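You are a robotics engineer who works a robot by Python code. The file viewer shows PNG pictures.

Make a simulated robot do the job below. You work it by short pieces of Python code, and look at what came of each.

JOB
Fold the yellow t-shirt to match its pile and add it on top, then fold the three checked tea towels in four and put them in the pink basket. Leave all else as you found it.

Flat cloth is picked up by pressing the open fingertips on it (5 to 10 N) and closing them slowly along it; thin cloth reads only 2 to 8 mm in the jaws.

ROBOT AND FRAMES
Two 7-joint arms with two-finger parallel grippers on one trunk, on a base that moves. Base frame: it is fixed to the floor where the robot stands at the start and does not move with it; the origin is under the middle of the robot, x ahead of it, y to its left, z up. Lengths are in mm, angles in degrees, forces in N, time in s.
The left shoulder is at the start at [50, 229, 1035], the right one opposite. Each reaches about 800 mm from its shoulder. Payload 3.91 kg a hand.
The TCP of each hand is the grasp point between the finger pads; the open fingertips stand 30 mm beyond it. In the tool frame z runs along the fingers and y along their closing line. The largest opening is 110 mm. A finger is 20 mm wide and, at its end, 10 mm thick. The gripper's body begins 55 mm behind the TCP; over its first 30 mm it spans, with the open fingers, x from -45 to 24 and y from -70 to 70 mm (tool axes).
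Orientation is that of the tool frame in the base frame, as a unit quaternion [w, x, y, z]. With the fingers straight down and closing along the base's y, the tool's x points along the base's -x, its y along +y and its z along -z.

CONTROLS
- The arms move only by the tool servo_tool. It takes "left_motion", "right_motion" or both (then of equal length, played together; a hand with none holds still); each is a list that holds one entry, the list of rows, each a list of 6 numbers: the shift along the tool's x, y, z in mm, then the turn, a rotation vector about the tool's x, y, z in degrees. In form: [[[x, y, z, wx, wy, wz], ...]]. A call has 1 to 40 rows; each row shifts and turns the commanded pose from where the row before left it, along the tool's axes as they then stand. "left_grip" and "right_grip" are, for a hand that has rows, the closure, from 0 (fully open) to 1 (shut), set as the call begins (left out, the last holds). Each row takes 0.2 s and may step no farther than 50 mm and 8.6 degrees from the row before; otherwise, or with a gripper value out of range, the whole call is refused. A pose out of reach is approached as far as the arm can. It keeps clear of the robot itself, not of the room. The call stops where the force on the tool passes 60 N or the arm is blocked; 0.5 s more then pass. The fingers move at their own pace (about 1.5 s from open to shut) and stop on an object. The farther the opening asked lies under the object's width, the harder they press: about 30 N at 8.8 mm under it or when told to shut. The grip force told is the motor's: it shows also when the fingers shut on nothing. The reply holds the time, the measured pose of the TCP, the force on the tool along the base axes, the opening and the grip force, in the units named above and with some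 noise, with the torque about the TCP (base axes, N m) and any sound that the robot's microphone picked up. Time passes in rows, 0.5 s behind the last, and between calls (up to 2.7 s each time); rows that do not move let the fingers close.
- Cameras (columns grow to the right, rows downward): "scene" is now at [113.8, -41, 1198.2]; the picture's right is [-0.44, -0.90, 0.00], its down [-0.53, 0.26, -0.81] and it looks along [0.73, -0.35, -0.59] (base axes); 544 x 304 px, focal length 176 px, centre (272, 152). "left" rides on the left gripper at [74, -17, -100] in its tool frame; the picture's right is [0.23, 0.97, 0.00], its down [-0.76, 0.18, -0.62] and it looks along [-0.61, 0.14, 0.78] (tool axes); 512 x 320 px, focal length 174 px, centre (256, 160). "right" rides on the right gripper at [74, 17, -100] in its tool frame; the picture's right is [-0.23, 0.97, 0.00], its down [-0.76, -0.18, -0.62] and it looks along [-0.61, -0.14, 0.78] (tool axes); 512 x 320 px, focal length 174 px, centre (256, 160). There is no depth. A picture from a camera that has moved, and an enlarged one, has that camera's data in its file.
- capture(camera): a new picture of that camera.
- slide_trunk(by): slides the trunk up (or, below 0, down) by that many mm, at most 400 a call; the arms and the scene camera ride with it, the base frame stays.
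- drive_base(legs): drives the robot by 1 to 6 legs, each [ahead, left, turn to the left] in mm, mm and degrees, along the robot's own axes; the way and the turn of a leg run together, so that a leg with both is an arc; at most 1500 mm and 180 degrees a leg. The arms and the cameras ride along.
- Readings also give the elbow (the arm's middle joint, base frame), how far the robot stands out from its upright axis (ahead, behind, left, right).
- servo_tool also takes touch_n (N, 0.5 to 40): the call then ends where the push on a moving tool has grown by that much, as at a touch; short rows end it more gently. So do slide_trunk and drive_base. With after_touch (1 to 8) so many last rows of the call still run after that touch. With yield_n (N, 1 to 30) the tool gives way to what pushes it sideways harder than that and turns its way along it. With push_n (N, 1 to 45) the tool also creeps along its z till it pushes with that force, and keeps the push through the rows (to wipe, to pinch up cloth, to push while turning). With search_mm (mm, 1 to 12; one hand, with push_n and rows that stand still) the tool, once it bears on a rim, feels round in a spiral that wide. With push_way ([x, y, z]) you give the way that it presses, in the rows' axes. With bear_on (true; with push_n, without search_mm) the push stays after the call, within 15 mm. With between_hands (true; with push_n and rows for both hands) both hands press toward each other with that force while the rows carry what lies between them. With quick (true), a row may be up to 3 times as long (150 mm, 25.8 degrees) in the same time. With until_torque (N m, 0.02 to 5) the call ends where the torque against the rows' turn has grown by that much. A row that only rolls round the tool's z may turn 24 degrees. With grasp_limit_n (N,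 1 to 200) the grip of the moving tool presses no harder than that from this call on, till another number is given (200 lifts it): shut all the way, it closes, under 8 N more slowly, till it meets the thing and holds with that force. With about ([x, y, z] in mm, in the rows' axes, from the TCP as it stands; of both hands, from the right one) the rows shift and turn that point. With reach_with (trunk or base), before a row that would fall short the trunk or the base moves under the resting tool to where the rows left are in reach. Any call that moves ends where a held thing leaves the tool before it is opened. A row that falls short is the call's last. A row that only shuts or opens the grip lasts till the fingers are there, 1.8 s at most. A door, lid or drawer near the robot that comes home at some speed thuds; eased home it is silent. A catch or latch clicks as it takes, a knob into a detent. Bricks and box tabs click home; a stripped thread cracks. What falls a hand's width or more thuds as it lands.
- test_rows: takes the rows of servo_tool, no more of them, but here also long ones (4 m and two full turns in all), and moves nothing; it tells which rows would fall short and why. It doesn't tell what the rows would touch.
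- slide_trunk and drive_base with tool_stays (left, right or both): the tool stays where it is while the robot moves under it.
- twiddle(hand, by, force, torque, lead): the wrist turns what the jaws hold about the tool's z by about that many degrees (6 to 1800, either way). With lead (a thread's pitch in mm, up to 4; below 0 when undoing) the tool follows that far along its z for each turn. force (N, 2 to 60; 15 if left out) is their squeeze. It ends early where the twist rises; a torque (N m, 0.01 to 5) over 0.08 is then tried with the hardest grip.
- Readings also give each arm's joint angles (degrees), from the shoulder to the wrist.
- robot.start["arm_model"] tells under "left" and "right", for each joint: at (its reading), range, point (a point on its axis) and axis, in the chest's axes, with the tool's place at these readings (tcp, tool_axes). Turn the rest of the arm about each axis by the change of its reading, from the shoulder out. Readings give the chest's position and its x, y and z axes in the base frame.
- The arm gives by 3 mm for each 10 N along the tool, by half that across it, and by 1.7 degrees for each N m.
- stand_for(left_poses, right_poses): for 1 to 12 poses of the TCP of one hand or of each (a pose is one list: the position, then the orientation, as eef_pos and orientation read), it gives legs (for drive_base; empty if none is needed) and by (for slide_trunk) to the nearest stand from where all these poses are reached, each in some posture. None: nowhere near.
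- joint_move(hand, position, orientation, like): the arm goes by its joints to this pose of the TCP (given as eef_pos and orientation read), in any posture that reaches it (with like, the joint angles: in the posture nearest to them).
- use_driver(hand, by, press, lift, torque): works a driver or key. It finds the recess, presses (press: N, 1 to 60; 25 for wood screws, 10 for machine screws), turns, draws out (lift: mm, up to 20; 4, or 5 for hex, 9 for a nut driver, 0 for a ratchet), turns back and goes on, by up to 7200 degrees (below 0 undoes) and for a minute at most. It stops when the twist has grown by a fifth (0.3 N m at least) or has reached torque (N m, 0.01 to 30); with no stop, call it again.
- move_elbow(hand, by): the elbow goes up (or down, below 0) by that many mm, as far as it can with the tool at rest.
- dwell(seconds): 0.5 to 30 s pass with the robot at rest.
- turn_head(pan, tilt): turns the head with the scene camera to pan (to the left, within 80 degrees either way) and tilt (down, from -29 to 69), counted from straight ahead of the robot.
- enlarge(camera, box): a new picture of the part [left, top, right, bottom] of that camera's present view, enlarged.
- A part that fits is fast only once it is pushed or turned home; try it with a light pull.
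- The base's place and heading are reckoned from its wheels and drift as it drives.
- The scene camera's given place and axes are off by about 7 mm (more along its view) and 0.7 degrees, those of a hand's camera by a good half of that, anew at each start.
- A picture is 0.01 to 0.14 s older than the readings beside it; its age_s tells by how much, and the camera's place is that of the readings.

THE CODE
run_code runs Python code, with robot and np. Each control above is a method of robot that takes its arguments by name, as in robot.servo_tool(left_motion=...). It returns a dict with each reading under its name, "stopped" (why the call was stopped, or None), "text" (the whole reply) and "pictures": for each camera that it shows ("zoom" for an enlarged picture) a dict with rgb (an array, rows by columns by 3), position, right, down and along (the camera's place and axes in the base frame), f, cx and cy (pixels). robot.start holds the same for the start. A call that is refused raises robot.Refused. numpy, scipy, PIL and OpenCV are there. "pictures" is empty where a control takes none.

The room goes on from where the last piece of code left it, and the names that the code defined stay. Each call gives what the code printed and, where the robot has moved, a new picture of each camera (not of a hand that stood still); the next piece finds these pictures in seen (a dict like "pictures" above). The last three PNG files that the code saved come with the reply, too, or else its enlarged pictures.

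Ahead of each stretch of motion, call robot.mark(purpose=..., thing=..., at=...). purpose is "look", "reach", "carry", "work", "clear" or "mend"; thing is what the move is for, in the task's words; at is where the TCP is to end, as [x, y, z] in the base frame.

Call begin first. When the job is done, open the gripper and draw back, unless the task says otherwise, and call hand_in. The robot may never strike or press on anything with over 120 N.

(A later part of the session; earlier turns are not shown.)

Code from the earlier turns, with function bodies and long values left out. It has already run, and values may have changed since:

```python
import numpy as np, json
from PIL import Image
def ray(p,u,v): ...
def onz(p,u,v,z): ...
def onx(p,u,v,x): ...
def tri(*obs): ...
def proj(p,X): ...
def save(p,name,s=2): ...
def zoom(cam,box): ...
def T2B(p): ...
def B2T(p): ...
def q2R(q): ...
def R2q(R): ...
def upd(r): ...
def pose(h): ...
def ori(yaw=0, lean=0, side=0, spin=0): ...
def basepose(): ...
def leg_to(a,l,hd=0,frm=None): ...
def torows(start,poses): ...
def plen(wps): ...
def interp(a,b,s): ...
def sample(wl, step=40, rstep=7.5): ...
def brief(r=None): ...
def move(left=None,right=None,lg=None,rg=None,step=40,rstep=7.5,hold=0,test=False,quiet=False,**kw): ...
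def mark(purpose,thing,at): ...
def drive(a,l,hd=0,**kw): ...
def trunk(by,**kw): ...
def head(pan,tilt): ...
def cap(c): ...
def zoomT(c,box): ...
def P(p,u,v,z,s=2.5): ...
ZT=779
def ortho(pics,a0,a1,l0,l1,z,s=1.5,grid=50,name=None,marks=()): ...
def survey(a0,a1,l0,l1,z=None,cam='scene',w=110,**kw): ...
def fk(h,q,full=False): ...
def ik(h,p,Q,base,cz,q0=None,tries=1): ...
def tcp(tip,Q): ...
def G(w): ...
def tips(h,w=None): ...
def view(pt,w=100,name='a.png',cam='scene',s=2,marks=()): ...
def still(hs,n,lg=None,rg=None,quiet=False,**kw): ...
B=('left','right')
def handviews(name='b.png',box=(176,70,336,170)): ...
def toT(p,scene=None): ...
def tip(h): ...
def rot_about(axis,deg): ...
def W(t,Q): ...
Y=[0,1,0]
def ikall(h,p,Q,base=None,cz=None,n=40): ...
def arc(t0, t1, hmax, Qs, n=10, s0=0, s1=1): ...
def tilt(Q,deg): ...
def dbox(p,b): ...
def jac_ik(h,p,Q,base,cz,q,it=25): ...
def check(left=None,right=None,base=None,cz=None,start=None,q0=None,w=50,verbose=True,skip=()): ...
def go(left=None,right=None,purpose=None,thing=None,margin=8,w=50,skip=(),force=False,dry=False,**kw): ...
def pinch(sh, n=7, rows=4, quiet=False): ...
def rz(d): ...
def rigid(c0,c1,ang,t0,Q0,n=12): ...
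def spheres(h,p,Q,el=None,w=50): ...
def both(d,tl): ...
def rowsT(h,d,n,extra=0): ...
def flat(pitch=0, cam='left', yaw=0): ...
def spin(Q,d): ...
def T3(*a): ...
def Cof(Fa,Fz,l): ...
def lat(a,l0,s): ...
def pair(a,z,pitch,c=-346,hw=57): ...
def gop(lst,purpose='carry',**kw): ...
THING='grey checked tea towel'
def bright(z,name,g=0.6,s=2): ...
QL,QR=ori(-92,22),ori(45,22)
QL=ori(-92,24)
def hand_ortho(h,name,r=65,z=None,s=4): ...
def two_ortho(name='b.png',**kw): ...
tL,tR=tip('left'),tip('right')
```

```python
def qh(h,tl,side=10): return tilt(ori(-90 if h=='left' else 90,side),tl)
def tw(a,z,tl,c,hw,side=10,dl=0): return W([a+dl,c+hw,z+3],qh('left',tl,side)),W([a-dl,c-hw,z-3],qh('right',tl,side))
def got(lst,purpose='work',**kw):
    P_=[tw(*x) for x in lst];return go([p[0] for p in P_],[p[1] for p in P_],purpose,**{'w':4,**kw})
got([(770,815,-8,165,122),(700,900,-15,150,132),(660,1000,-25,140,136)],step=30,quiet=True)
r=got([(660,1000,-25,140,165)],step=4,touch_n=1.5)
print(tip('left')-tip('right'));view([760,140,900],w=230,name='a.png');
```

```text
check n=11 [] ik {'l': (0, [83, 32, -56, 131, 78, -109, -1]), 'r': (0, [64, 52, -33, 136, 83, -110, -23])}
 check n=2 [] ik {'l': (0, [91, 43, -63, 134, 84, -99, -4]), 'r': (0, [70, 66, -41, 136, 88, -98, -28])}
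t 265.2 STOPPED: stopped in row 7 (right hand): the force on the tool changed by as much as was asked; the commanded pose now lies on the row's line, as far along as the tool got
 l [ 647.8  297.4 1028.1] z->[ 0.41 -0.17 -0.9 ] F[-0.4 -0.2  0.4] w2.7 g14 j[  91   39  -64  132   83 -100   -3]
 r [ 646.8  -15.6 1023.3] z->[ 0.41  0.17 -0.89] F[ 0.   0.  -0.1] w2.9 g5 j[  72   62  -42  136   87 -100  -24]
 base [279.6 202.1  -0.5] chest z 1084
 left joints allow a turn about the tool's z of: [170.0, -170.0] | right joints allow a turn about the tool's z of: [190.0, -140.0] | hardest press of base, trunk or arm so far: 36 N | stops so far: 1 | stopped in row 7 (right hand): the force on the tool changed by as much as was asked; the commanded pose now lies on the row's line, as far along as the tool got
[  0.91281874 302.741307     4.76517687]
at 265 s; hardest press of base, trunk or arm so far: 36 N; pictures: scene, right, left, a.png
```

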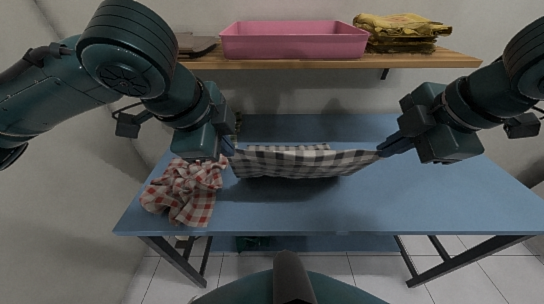

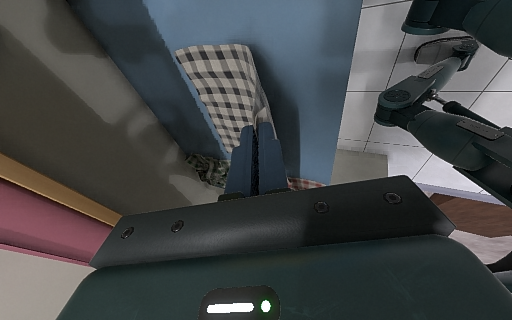

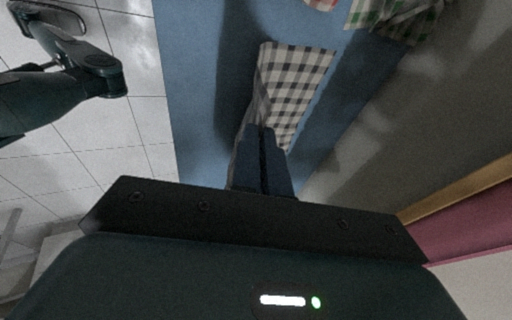

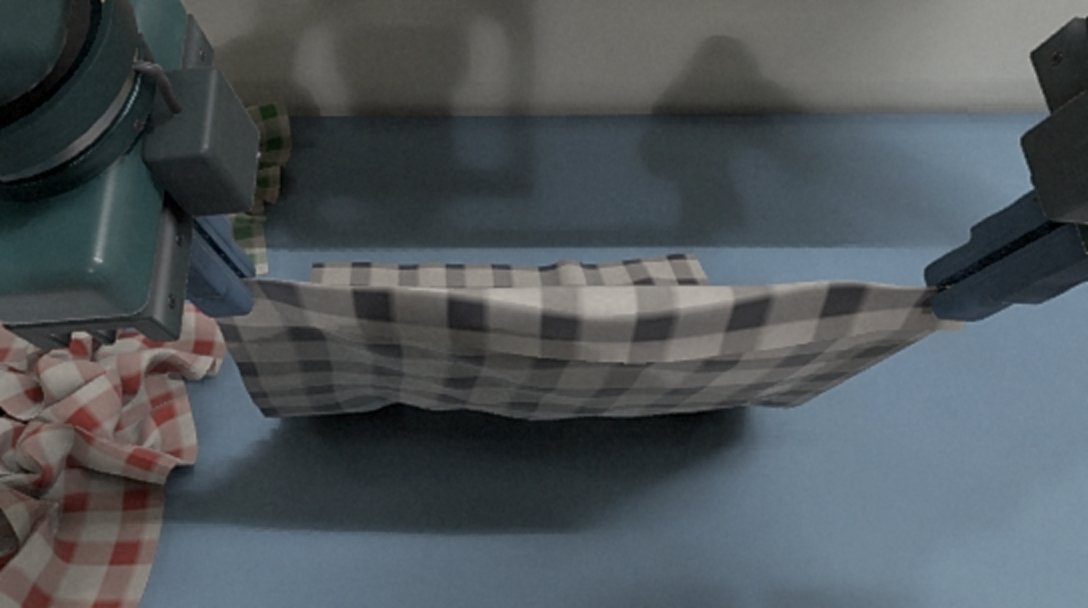

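```python
got([(645,1075,-42,138,149),(622,1020,-25,138,149),(606,985,-8,138,149)],step=25)
def top_ortho(a0,a1,l0,l1,name='a.png',s=1.8):
    # scene mosaic, and both hand cameras beside it
    survey(a0,a1,l0,l1,name=name,s=s,z=ZT+2,w=100,marks=tips('left')+tips('right'))
def hands_wide(a0,a1,l0,l1,name='b.png',s=1.5,dz=0):
    ims=[]
    for h,z in(('left',ZT+6),('right',ZT+1.5)):
        pics=[cap(h)]+[zoomT(h,[u,v,u+200,v+125]) for u in(0,156,312) for v in(0,100)]
        ortho(pics,a0,a1,l0,l1,z+dz,name='_t.png',s=s,marks=tips(h));ims.append(np.array(Image.open('_t.png')))
    import os;os.remove('_t.png');Image.fromarray(np.hstack(ims)).save(name)
top_ortho(560,960,-80,400);hands_wide(560,960,-80,400)
```

```text
check n=8 [] ik {'l': (0, [89, 38, -62, 131, 99, -102, 3]), 'r': (0, [72, 61, -43, 134, 102, -106, -19])}
t 267.8
 l [ 601.5  292.7 1017.6] z->[ 0.14 -0.17 -0.97] F[-0.2 -0.3  0.4] w2.7 g14 j[ 96  40 -69 130 101 -96   2]
 r [ 602.4  -16.5 1010.7] z->[ 0.14  0.17 -0.98] F[-0.3  0.  -0.1] w2.9 g5 j[  75   63  -46  134  103 -104  -20]
 base [279.6 202.1  -0.5] chest z 1084
 left joints allow a turn about the tool's z of: [170.0, -170.0] | right joints allow a turn about the tool's z of: [190.0, -150.0] | hardest press of base, trunk or arm so far: 36 N | stops so far: 1
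at 269 s; hardest press of base, trunk or arm so far: 36 N; pictures: scene, right, left, a.png, b.png
```

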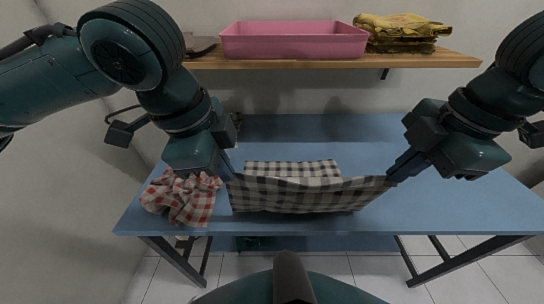

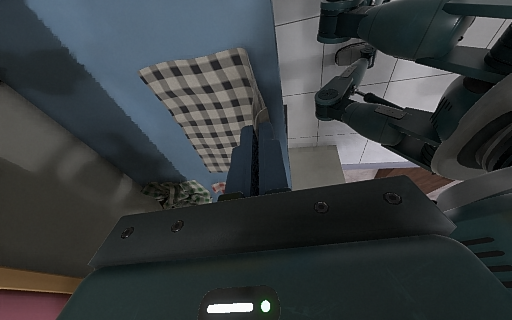

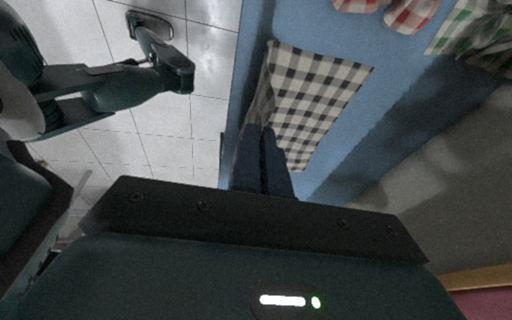

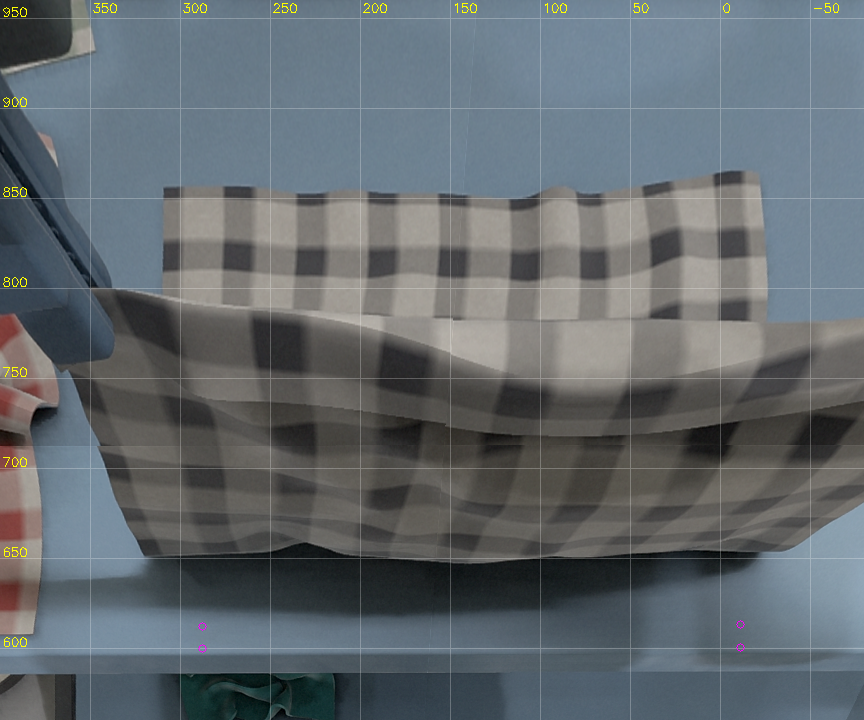

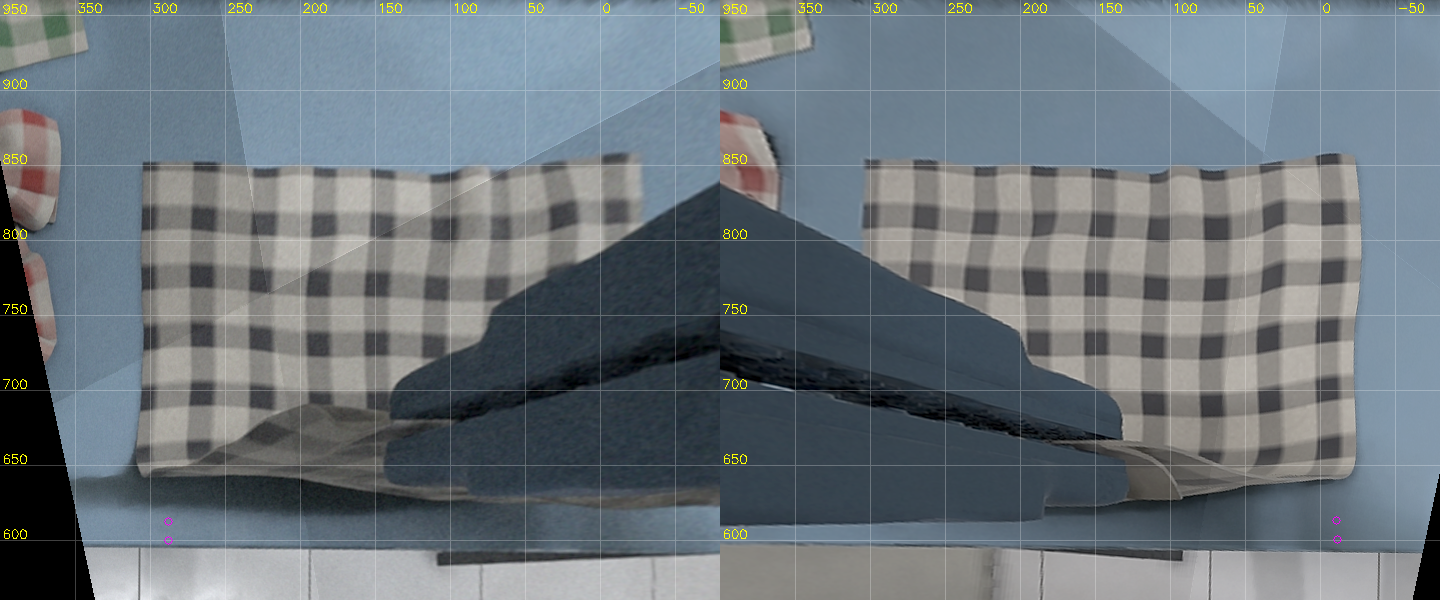

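```python
got([(610,962,0,142,149),(700,885,0,142,149,14),(765,824,8,142,149,16),(804,793,26,142,149,16)],step=22,hold=1)
top_ortho(560,960,-80,400);handviews(box=(130,30,400,198))
```

```text
check n=13 [(15, ('l', 'wrist', 'shelf'), 11), (21, ('r', 'wrist', 'shelf'), 11), (34, ('l', 'wrist', 'basket'), 10)] ik {'l': (0, [76, 15, -80, 45, 103, -99, -55]), 'r': (0, [71, 24, -66, 45, 90, -108, -66])}
t 272.1
 l [816.7 298.  822.3] z->[-0.42 -0.28 -0.86] F[ 1.  -1.1  0.6] w2.6 g14 j[  76   13  -79   43  102 -100  -56]
 r [816.7 -15.3 816.7] z->[-0.42  0.28 -0.86] F[-0.4 -0.2  0.1] w2.9 g5 j[  70   24  -64   44   89 -108  -66]
 base [279.6 202.1  -0.5] chest z 1084
 left joints allow a turn about the tool's z of: [110.0, -230.0] | right joints allow a turn about the tool's z of: [240.0, -100.0] | hardest press of base, trunk or arm so far: 36 N | stops so far: 1
at 272 s; hardest press of base, trunk or arm so far: 36 N; pictures: scene, right, left, a.png, b.png
```

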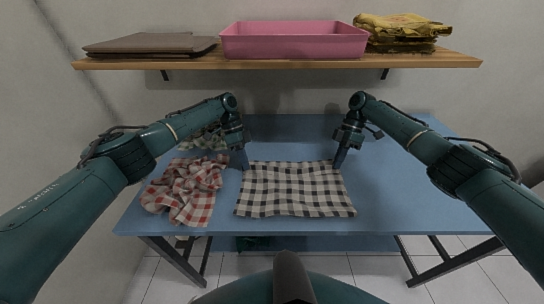

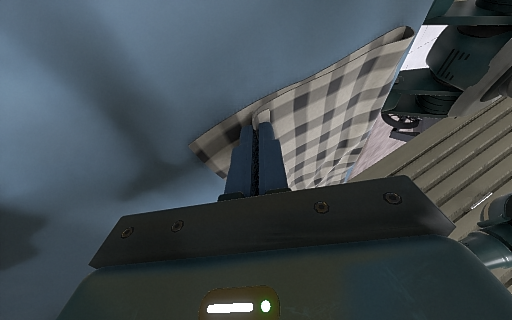

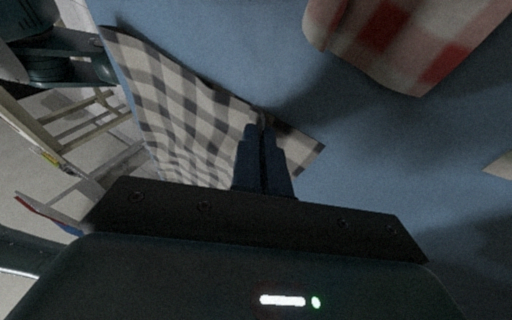

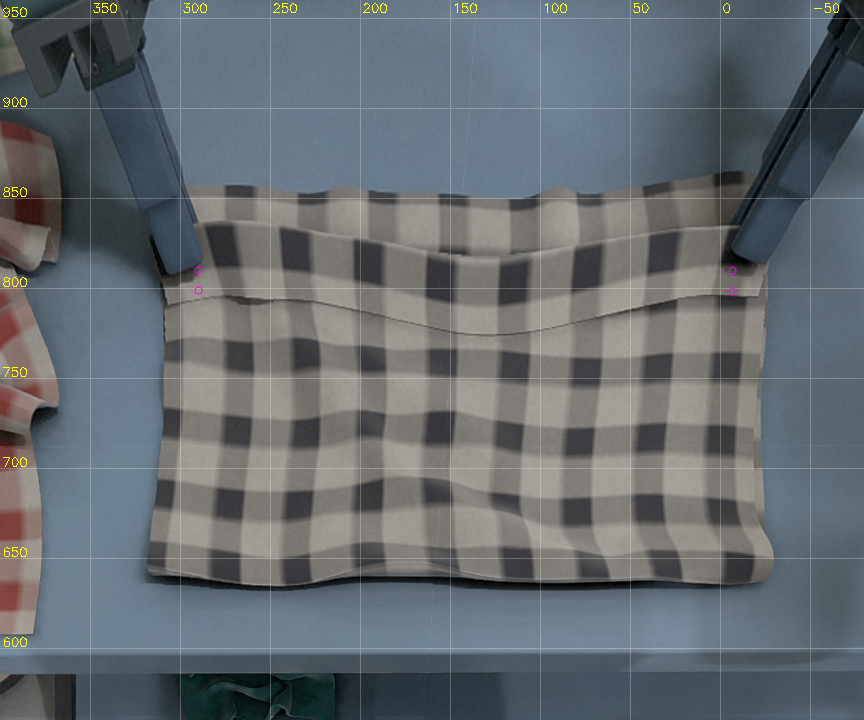

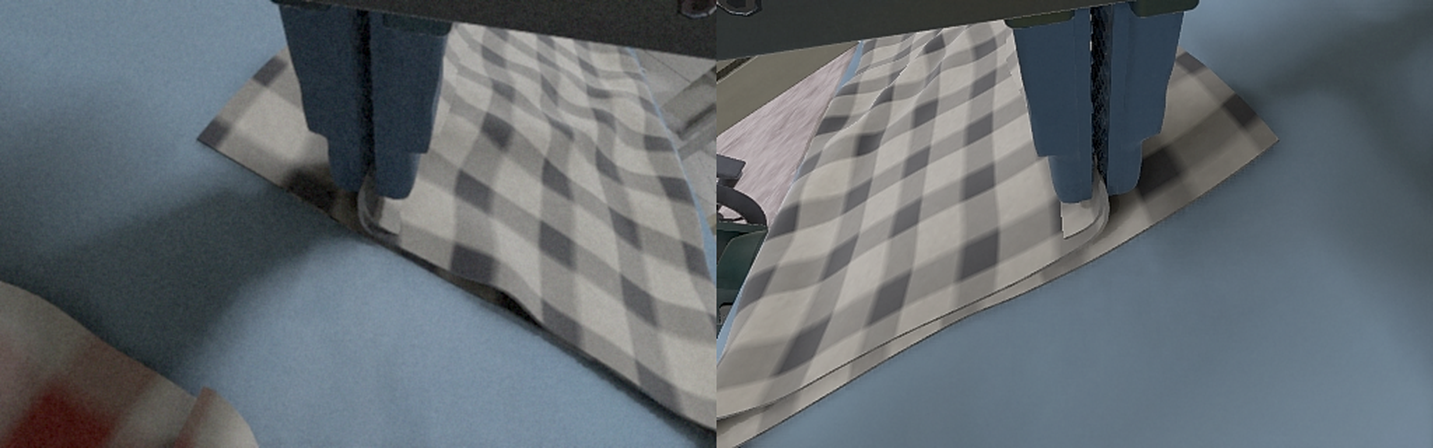

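```python
got([(806,797,26,142,149,16),(806,801,24,142,149,16)],'clear',step=3,lg=G(22),rg=G(22),w=22,quiet=True)
got([(800,822,5,142,149,16),(770,825,0,142,140,14)],'clear',step=15,w=22)
top_ortho(560,960,-80,400);handviews(box=(130,30,400,198))
```

```text
check n=1 [(20, ('l', 'wrist', 'shelf'), 0), (26, ('r', 'wrist', 'shelf'), 0)] ik {'l': (0, [77, 16, -78, 49, 102, -98, -53]), 'r': (0, [70, 25, -64, 48, 89, -107, -64])}
 check n=5 [(5, ('l', 'wrist', 'shelf'), 1), (11, ('r', 'wrist', 'shelf'), 1), (25, ('l', 'wrist', 'basket'), 1), (35, ('r', 'wrist', 'basket'), 2)] ik {'l': (0, [77, 33, -80, 93, 87, -82, -32]), 'r': (0, [63, 45, -60, 94, 82, -91, -47])}
Traceback (most recent call last):
  File "code92", line 3, in <module>
    got([(800,822,5,142,149,16),(770,825,0,142,140,14)],'clear',step=15,w=22)
    ~~~^^^^^^^^^^^^^^^^^^^^^^^^^^^^^^^^^^^^^^^^^^^^^^^^^^^^^^^^^^^^^^^^^^^^^^
  File "code89", line 5, in got
    P_=[tw(*x) for x in lst];return go([p[0] for p in P_],[p[1] for p in P_],purpose,**{'w':4,**kw})
                                    ~~^^^^^^^^^^^^^^^^^^^^^^^^^^^^^^^^^^^^^^^^^^^^^^^^^^^^^^^^^^^^^^
  File "code31", line 65, in go
    if not(ok or force): raise RuntimeError('not moved: clearance %.0f'%m)
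                         ^^^^^^^^^^^^^^^^^^^^^^^^^^^^^^^^^^^^^^^^^^^^^^^^^
RuntimeError: not moved: clearance 5
at 273 s; hardest press of base, trunk or arm so far: 36 N; pictures: scene, right, left
```

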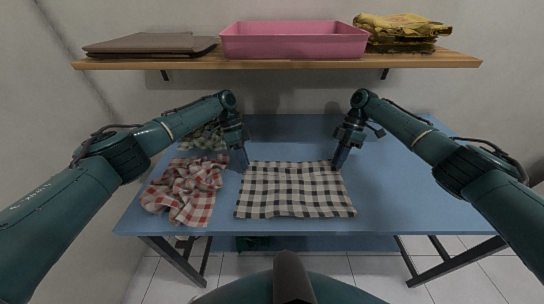

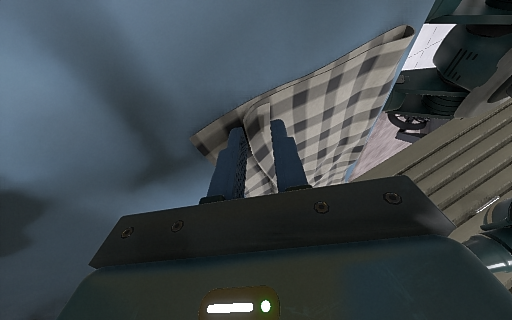

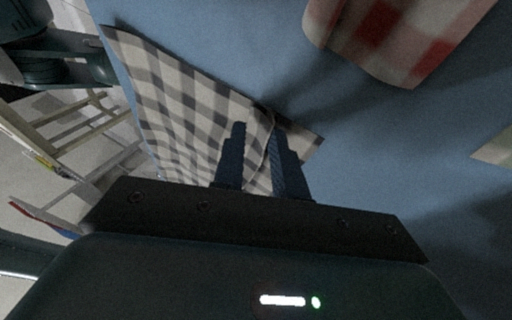

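```python
top_ortho(560,960,-80,400);handviews(box=(176,70,336,190));brief()
```

```text
t 273.1
 l [817.4 299.5 830.3] z->[-0.39 -0.28 -0.88] F[ 0.8 -1.   0.3] w21.6 g0 j[ 77  15 -78  46 101 -99 -54]
 r [817.7 -16.2 823.7] z->[-0.39  0.28 -0.88] F[-0.3 -0.1 -0.1] w21.8 g0 j[  70   25  -63   48   89 -107  -65]
 base [279.6 202.1  -0.5] chest z 1084
at 273 s; hardest press of base, trunk or arm so far: 36 N; pictures: a.png, b.png
```

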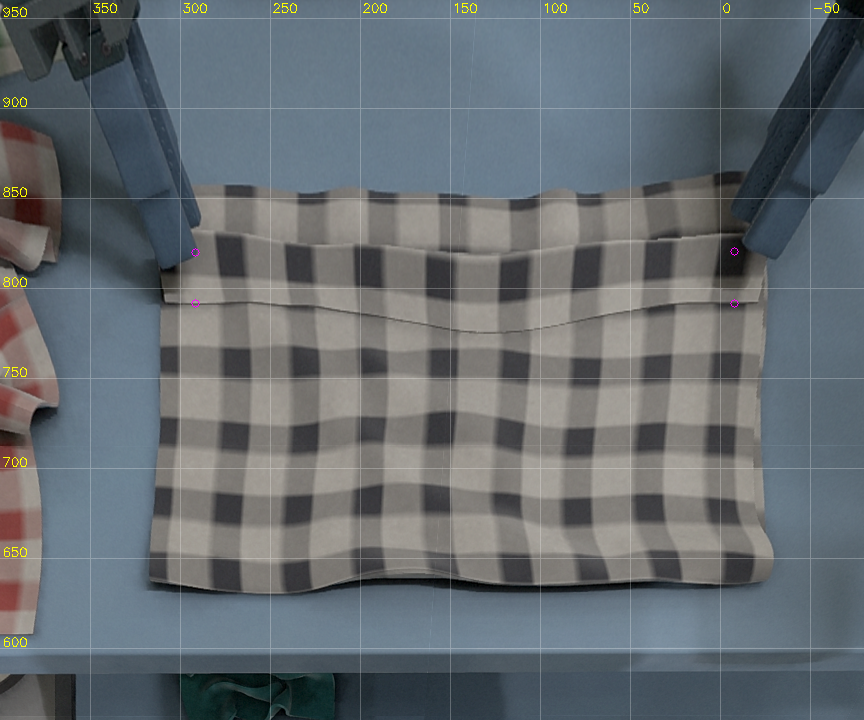

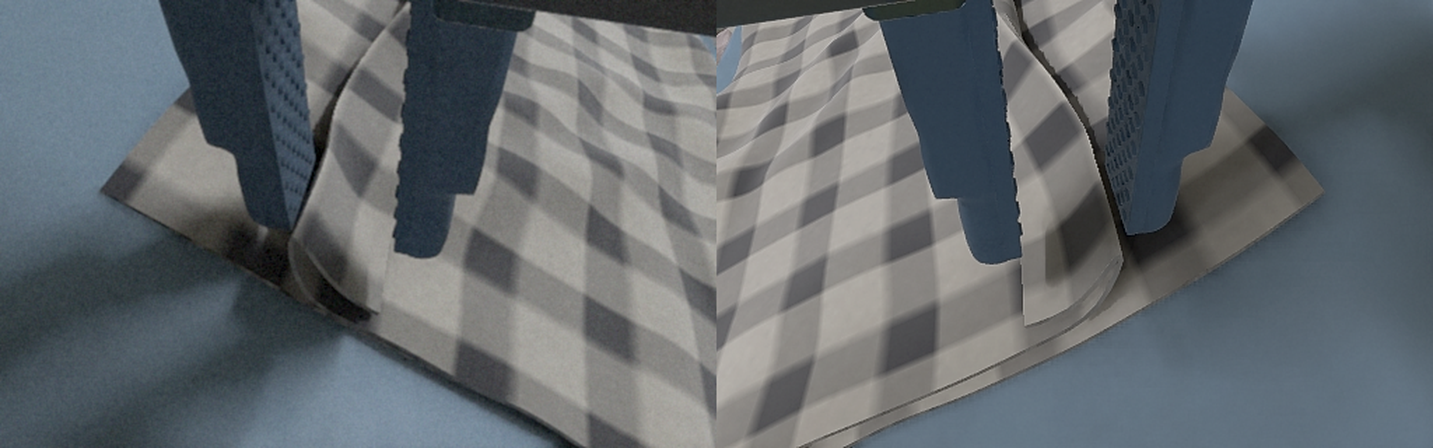

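```python
def spread(d,w,n=None,hs=B,push=3):
    # fingers open to w while the hands move by d (half the opening), so that one finger stays
    n=n or max(3,int(round(w/73/0.2)))
    still(hs,6,push_n=push,quiet=True);a={}
    for h in hs: a[h+'_motion']=[rowsT(h,d[h] if isinstance(d,dict) else d,n,1)];a[h+'_grip']=G(w)
    r=upd(robot.servo_tool(**a,push_n=push));brief(r);return r
got([(790,806,5,142,140,18),(765,803,0,142,100,16)],'reach',step=20,w=22,quiet=True)
got([(765,789,0,142,88,16)],None,step=8,lg=G(2),rg=G(2),quiet=True)
mark('work',THING,[815,230,810])
spread([50,0,0],102)
top_ortho(560,960,-80,400);handviews(box=(100,10,420,210))
```

```text
check n=5 [(14, ('l', 'wrist', 'shelf'), 0), (20, ('r', 'wrist', 'shelf'), 0)] ik {'l': (0, [75, 28, -81, 91, 84, -78, -29]), 'r': (0, [60, 41, -61, 95, 79, -88, -44])}
 check n=1 [] ik {'l': (0, [74, 26, -83, 89, 83, -76, -28]), 'r': (0, [60, 39, -63, 94, 78, -86, -43])}
t 279.3
 l [815.1 236.6 816.9] z->[-0.   -0.28 -0.96] F[-0.9 -0.2  2.7] w101.5 g0 j[ 75  20 -81  73  85 -77 -39]
 r [815.1  47.4 809.1] z->[-0.01  0.27 -0.96] F[-1.3 -0.3  2.3] w101.7 g0 j[ 63  32 -63  78  78 -86 -51]
 base [279.6 202.1  -0.5] chest z 1083
 left joints allow a turn about the tool's z of: [130.0, -210.0] | right joints allow a turn about the tool's z of: [240.0, -120.0] | hardest press of base, trunk or arm so far: 36 N | stops so far: 1
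at 279 s; hardest press of base, trunk or arm so far: 36 N; pictures: scene, right, left, a.png, b.png
```

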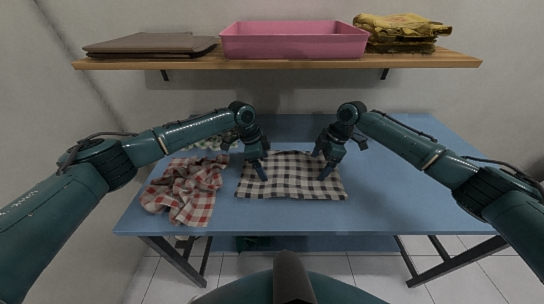

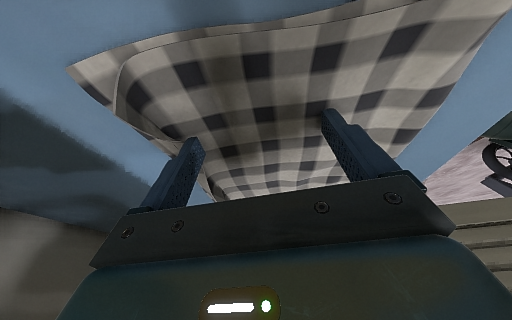

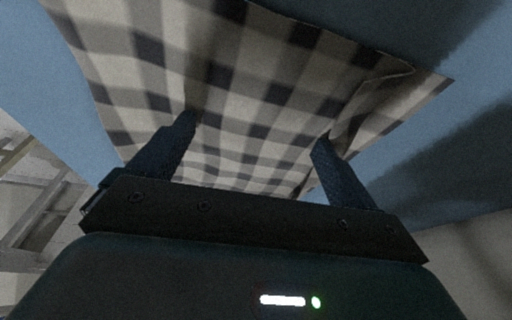

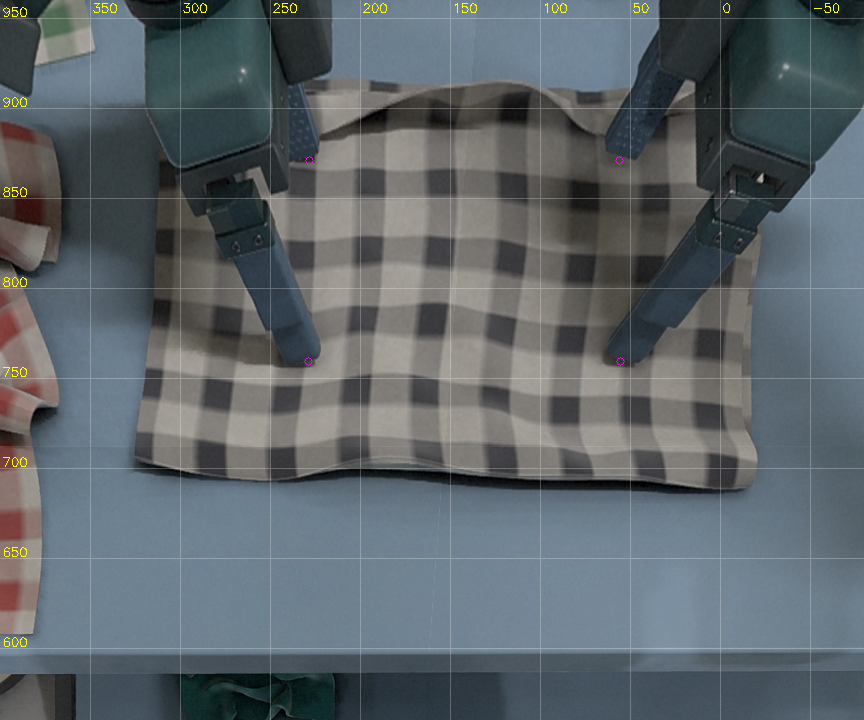

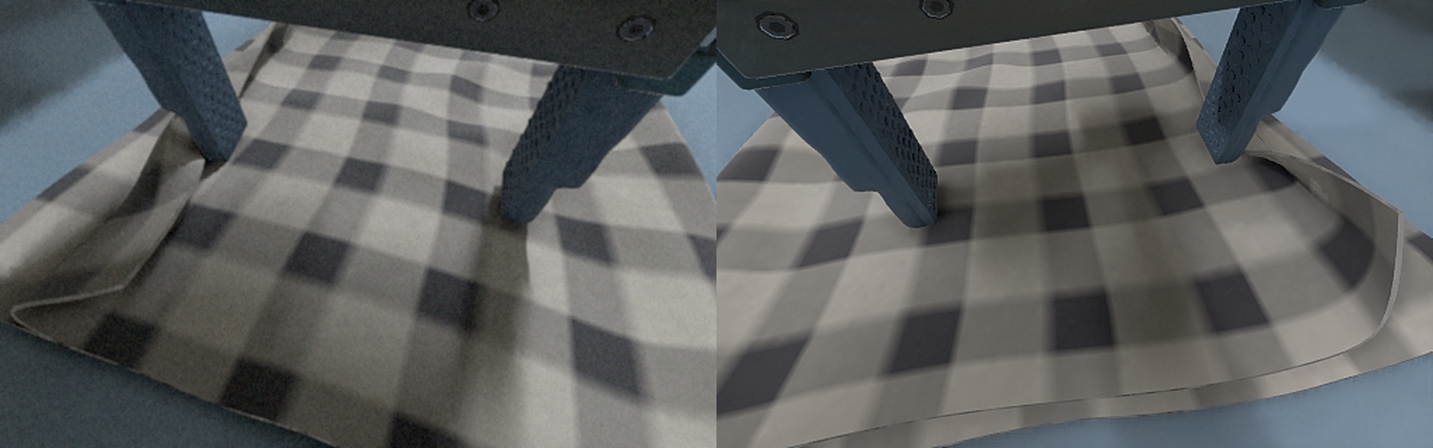

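```python
def about_near(h,deg,d=(0,0,0),which=0):
    # turn the hand about its near (or far) fingertip, then shift
    p,Q=pose(h);f=sorted(tips(h),key=lambda x:x[0])[which];Rr=rot_about(Y,deg)
    return (f+Rr@(p-f)+np.array(d,float),Rr@Q)
go([about_near('left',-13)],[about_near('right',-13)],'work',w=102,rstep=4,quiet=True,hold=2)
handviews(box=(100,10,420,210),name='c.png')
r=upd(robot.servo_tool(left_motion=[rowsT('left',[-82,0,0],6,1)],right_motion=[rowsT('right',[-78,0,0],6,1)],push_n=3));brief(r)
top_ortho(560,960,-80,400);handviews(box=(100,10,420,210))
```

```text
check n=2 [] ik {'l': (0, [75, 26, -83, 89, 73, -70, -29]), 'r': (0, [60, 39, -63, 93, 69, -78, -45])}
t 282.3
 l [727.8 235.3 828.2] z->[ 0.21 -0.28 -0.94] F[ 3.7 -0.5 10.7] w100.8 g0 j[ 72  31 -84 107  67 -73 -16]
 r [732.   48.6 821.7] z->[ 0.22  0.27 -0.94] F[ 3.8 -0.6 11.8] w100.8 g0 j[ 55  47 -62 112  67 -78 -35]
 base [279.6 202.1  -0.5] chest z 1083
 left joints allow a turn about the tool's z of: [160.0, -230.0] | right joints allow a turn about the tool's z of: [240.0, -140.0] | hardest press of base, trunk or arm so far: 36 N | stops so far: 1
at 282 s; hardest press of base, trunk or arm so far: 36 N; pictures: scene, right, left, c.png, a.png, b.png
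```

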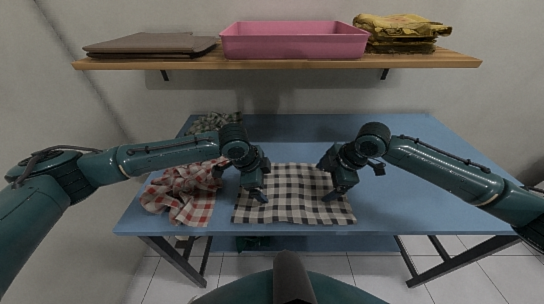

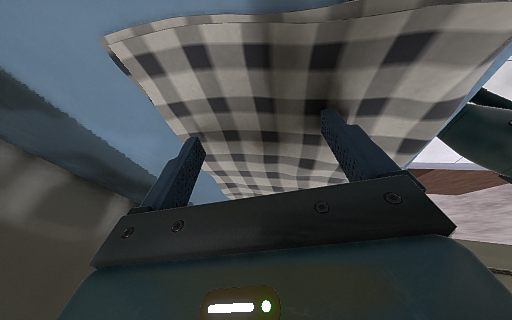

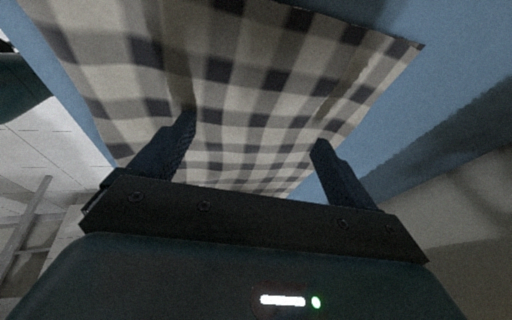

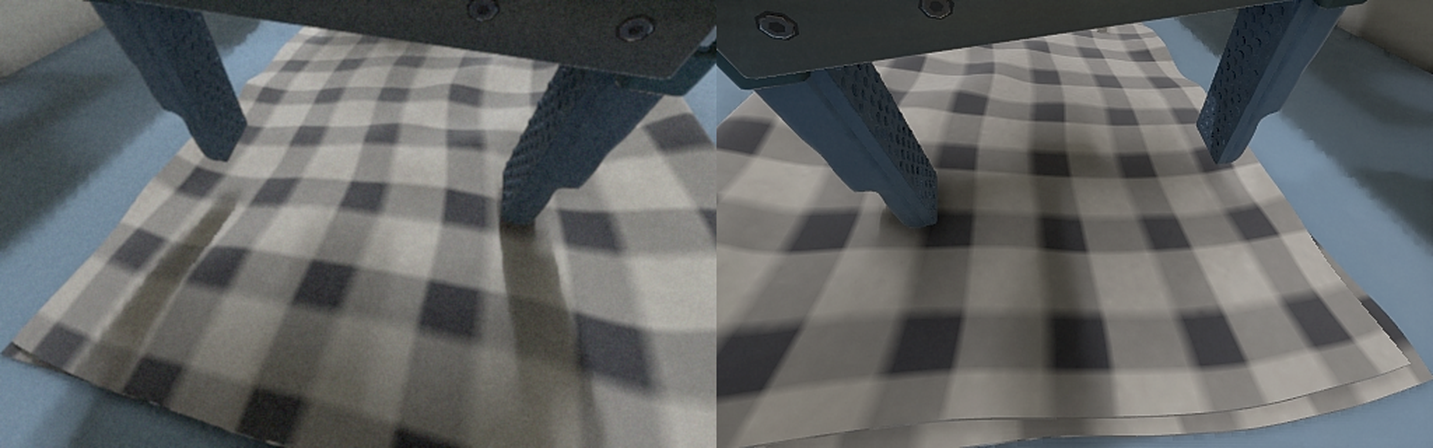

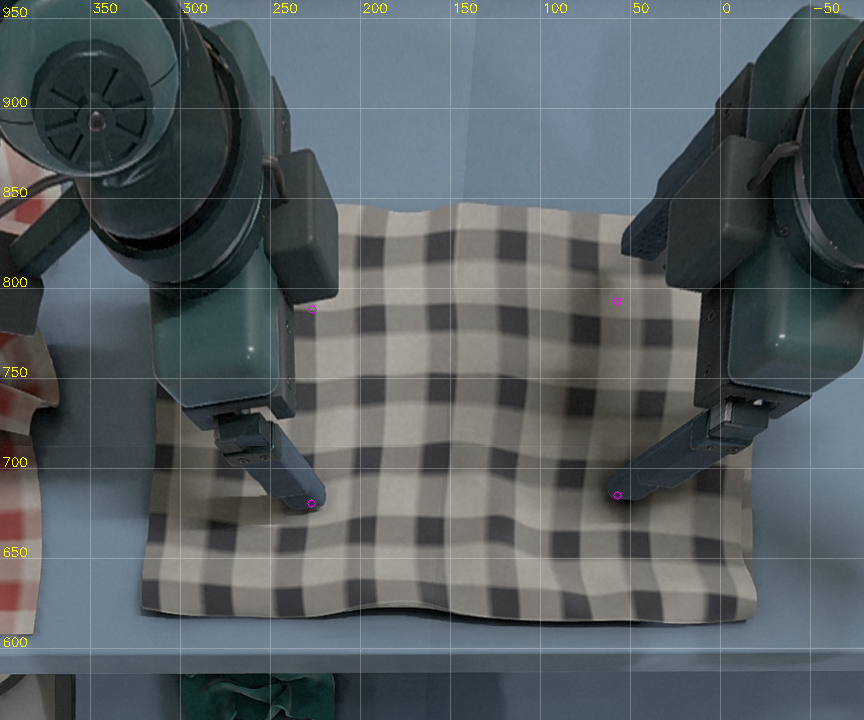

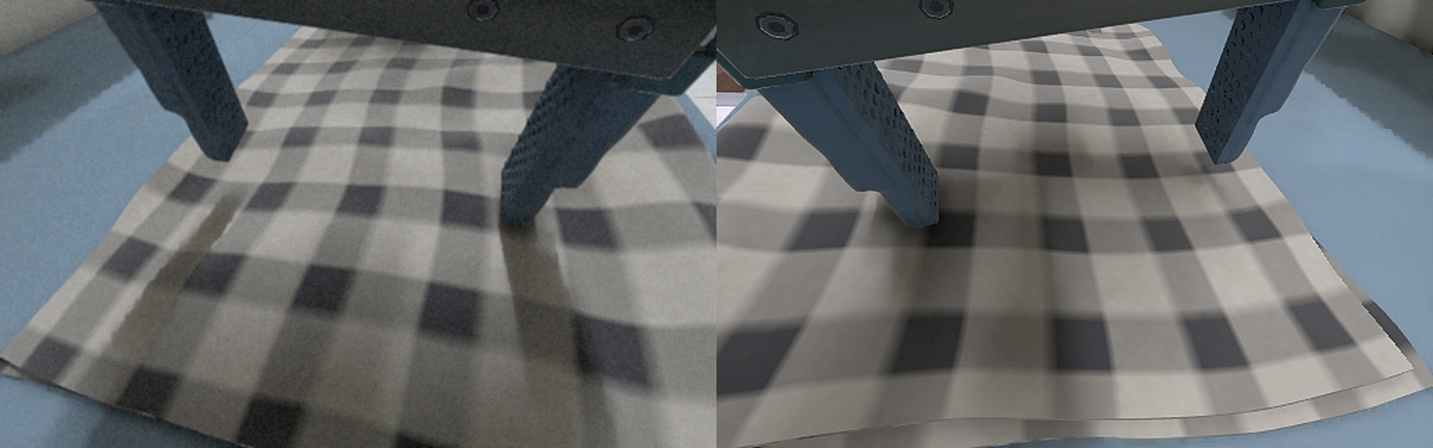

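```python
def fold2(near,far,an,af,l0,lf,l1,zc,ln=22,lfar=18):
    # waypoints for both hands; returns dicts for approach and fold
    Qn,Qf_=ori(0,ln),ori(0,lfar);d=abs(lf-l0);s=np.sign(lf-l0)
    out={}
    for h,a,Q_ in((near,an,Qn),(far,af,Qf_)):
        z=zc[h];out[h]=[W([a,l0+s*12,z+16],Q_),W([a,lf-s*12,z+d-16],Q_),W([a,lf+s*14,z+d-16],Q_),W([a,l1-s*14,z+24],Q_),W([a,l1,z+9],Q_)]
    return out
zc=dict(left=787,right=780)
for near,far in(('left','right'),('right','left')):
    F=fold2(near,far,640,825,30,151,263,zc)
    ap={near:[W([620,120 if near=='left' else -30,850],ori(-45 if near=='left' else 45,20)),W([640,16,805],ori(0,22))],far:[W([800,0 if far=='right' else 200,830],ori(45 if far=='right' else -45,18)),W([825,16,805],ori(0,18))]}
    print(near,far,go(ap['left'],ap['right'],dry=True,w=40,rstep=8.4))
    print(go(ap['left']+F['left'],ap['right']+F['right'],dry=True,w=40,rstep=8.4,step=50))
```

```text
check n=14 [(8, ('arms', '', ''), 13)] ik {'l': (0, [65, -18, -85, 85, 43, -103, 96]), 'r': (0, [57, 36, -57, 96, 51, -92, 48])}
left right False
 check n=26 [(8, ('arms', '', ''), 13)] ik {'l': (0, [63, 29, -84, 130, 45, -102, 95]), 'r': (0, [64, -3, -68, 69, 42, -92, 62])}
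False
 check n=15 [(24, ('arms', '', ''), 14)] ik {'l': (9, [81, -23, -90, 41, 65, -77, 67]), 'r': (0, [43, 52, -59, 140, 44, -98, 72])}
  left hand would fall short: row 11 (row 11: joint 2 at its end (1 is at the shoulder); short by 12.0 mm and 3.0 degrees; no clear posture reaches the last pose from here; it does with the base 0.0 mm ahead and -100.0 to the left; it does with the tool turned by [-27.0, 9.0, -9.0] degrees about the base axes; with reach_with the robot looks for a place from which the rows are in reach)
right left False
 check n=28 [(21, ('arms', '', ''), 21)] ik {'l': (6, [79, 23, -90, 89, 64, -79, 69]), 'r': (0, [63, 4, -86, 110, 43, -105, 98])}
True
at 282 s; hardest press of base, trunk or arm so far: 36 N; pictures: scene
```

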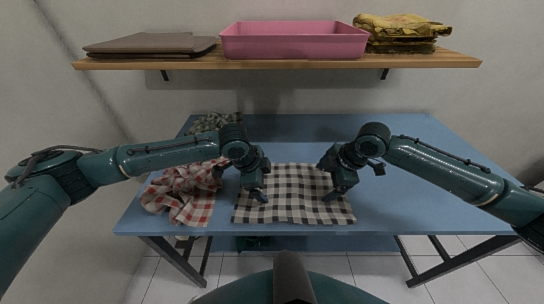

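```python
Qn,Qfar=ori(0,26),ori(0,14)
pL,pR=pose('left'),pose('right')
go([(pL[0]+[0,0,25],pL[1]),W([640,130,850],ori(-45,22)),W([645,16,812],Qn)],[(pR[0]+[0,0,25],pR[1]),W([810,0,835],ori(45,14)),W([824,16,805],Qfar)],'reach',w=44,lg=G(46),rg=G(40),rstep=8.4,hold=1)
two_ortho(r=70);view([730,60,790],w=150,marks=tips('left')+tips('right'));
```

```text
check n=15 [(9, ('arms', '', ''), 14)] ik {'l': (0, [66, -19, -86, 86, 40, -104, 97]), 'r': (0, [59, 34, -58, 93, 55, -94, 46])}
t 285.4
 l [630.2  16.2 832.2] z->[ 0.45  0.01 -0.89] F[-1. -0.  0.] w46.1 g0 j[  64  -19  -86   85   38 -104   96]
 r [814.6  15.8 828.7] z->[ 0.24 -0.   -0.97] F[-0.2 -0.3  0. ] w40.4 g0 j[ 58  34 -57  93  53 -94  46]
 base [279.6 202.1  -0.5] chest z 1083
 left joints allow a turn about the tool's z of: [280.0, -50.0] | right joints allow a turn about the tool's z of: [140.0, -230.0] | hardest press of base, trunk or arm so far: 36 N | stops so far: 1
at 285 s; hardest press of base, trunk or arm so far: 36 N; pictures: scene, right, left, b.png, a.png
```

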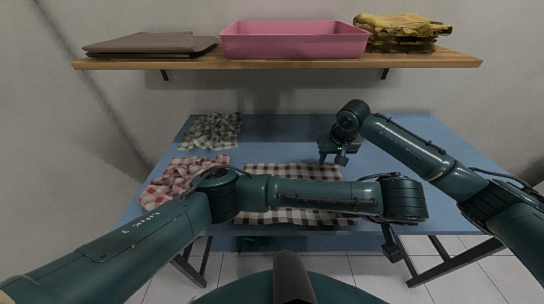

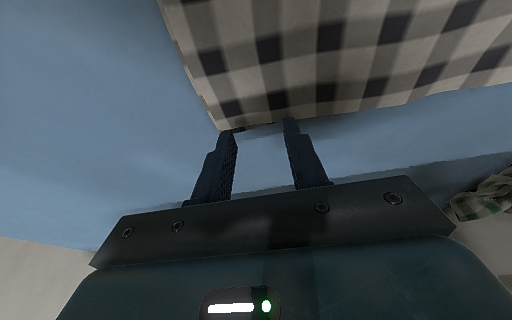

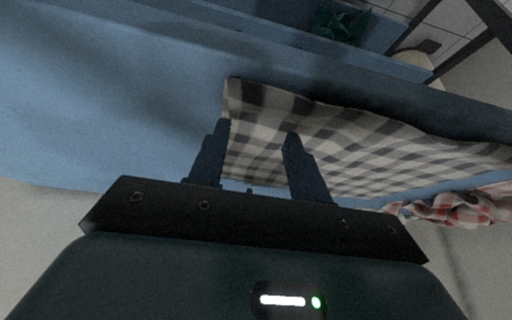

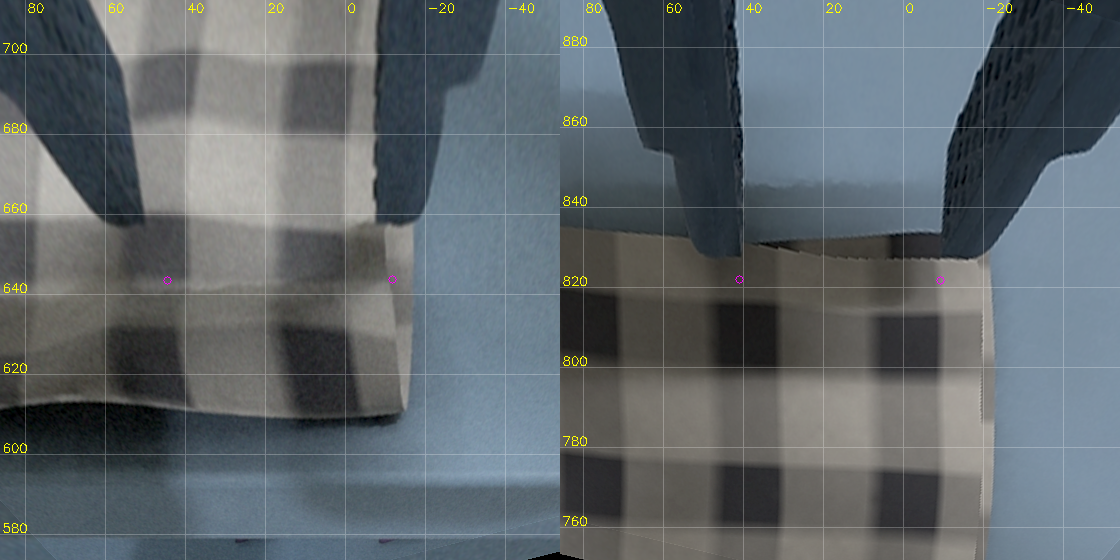

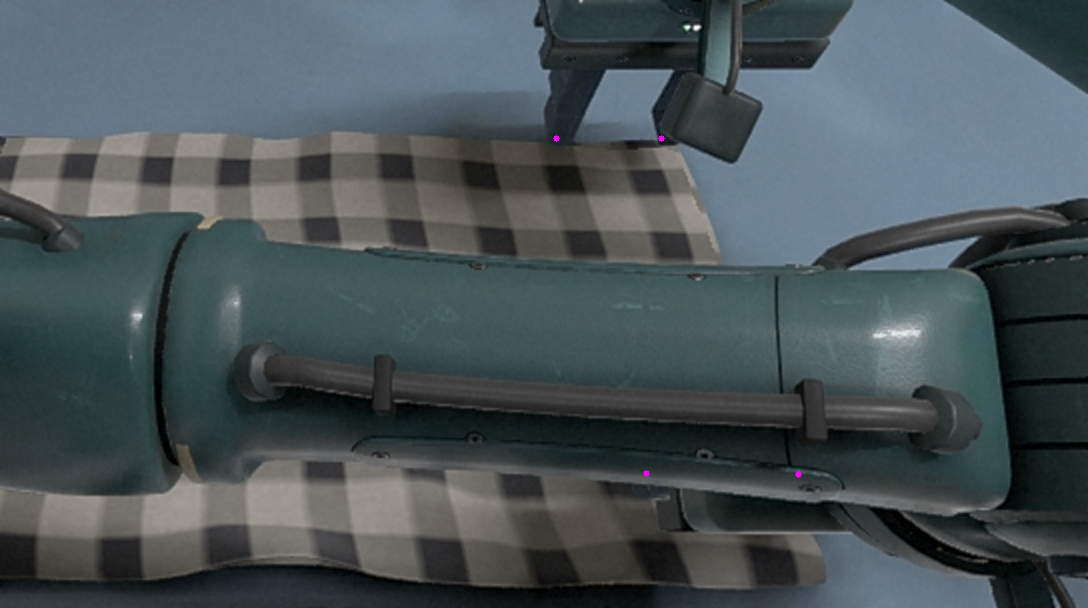

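```python
go([W([634,18,796],Qn)],[W([814,8,788],Qfar)],None,w=44,lg=G(44),rg=G(40),step=10,quiet=True,margin=5)
still(B,2,push_n=7,quiet=True)
pinch(dict(left=[0,14,0],right=[0,14,0]),rows=3)
handviews();print(tip('left'),tip('right'))
```

```text
check n=1 [(18, ('arms', '', ''), 0)] ik {'l': (0, [63, -18, -87, 87, 37, -104, 98]), 'r': (0, [56, 36, -57, 95, 53, -93, 46])}
t 289.6
 l [626.8  31.1 815.8] z->[ 0.44 -0.01 -0.9 ] F[ 1.2 -2.4  8.1] w7.7 g8 j[  62  -16  -87   89   36 -103   97]
 r [808.3  21.8 809.7] z->[ 0.24 -0.   -0.97] F[-1.8 -1.7  6.1] w4.0 g6 j[ 57  34 -59  93  52 -92  48]
 base [279.6 202.1  -0.5] chest z 1083
 left joints allow a turn about the tool's z of: [290.0, -100.0] | right joints allow a turn about the tool's z of: [140.0, -230.0] | hardest press of base, trunk or arm so far: 36 N | stops so far: 1
[639.97388786  30.82197198 788.84934288] [815.62686601  21.73549388 780.60442528]
at 290 s; hardest press of base, trunk or arm so far: 36 N; pictures: scene, right, left, b.png
```

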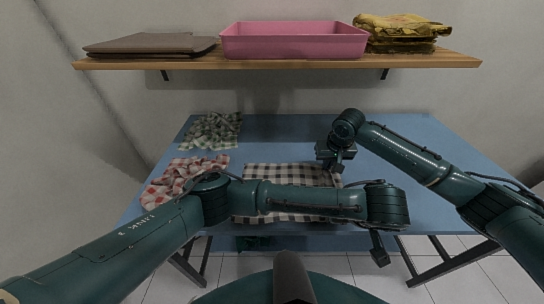

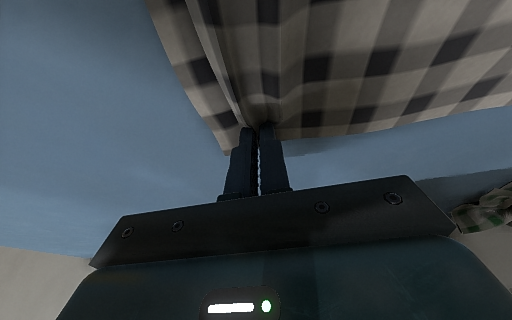

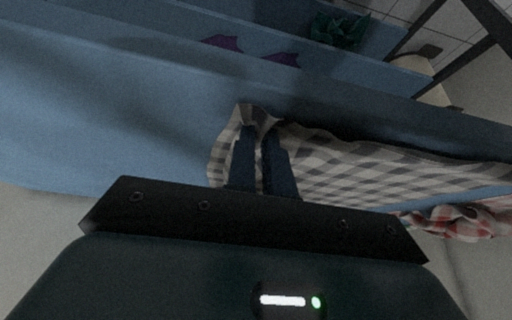

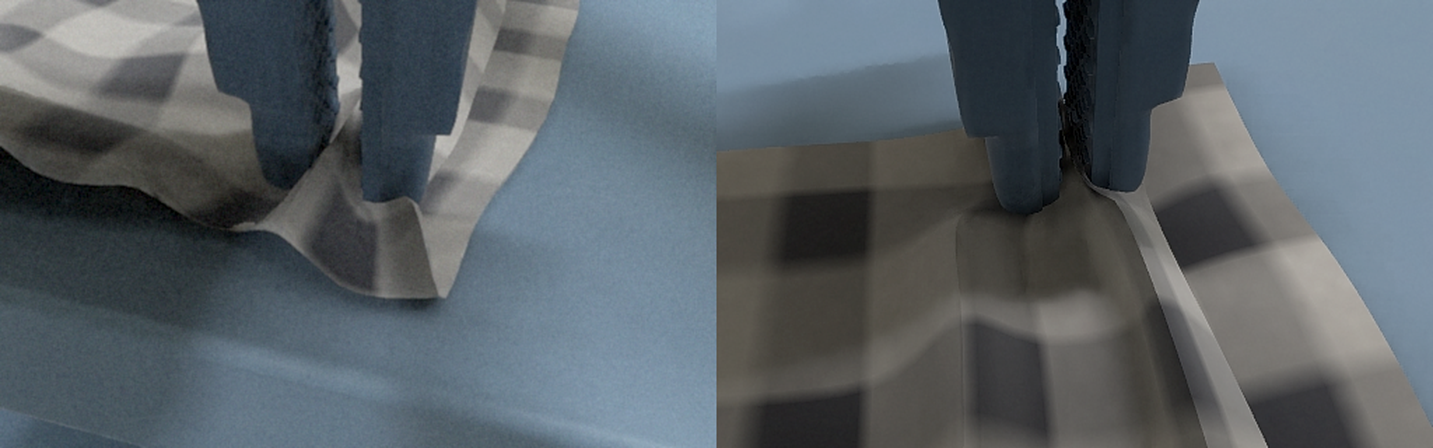

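```python
z1_=zoomT('right',[140,0,330,175]);z2_=zoomT('left',[190,85,320,195])
def br(z,g=0.55,flip=True):
    im=(255*(np.asarray(z['rgb'])/255.)**g).astype(np.uint8);return im[::-1,::-1] if flip else im
save(br(z1_),'c.png',2.2);save(br(z2_),'b.png',2.2);view([800,10,790],w=70,name='a.png');
```

```text
at 290 s; hardest press of base, trunk or arm so far: 36 N; pictures: c.png, b.png, a.png
```

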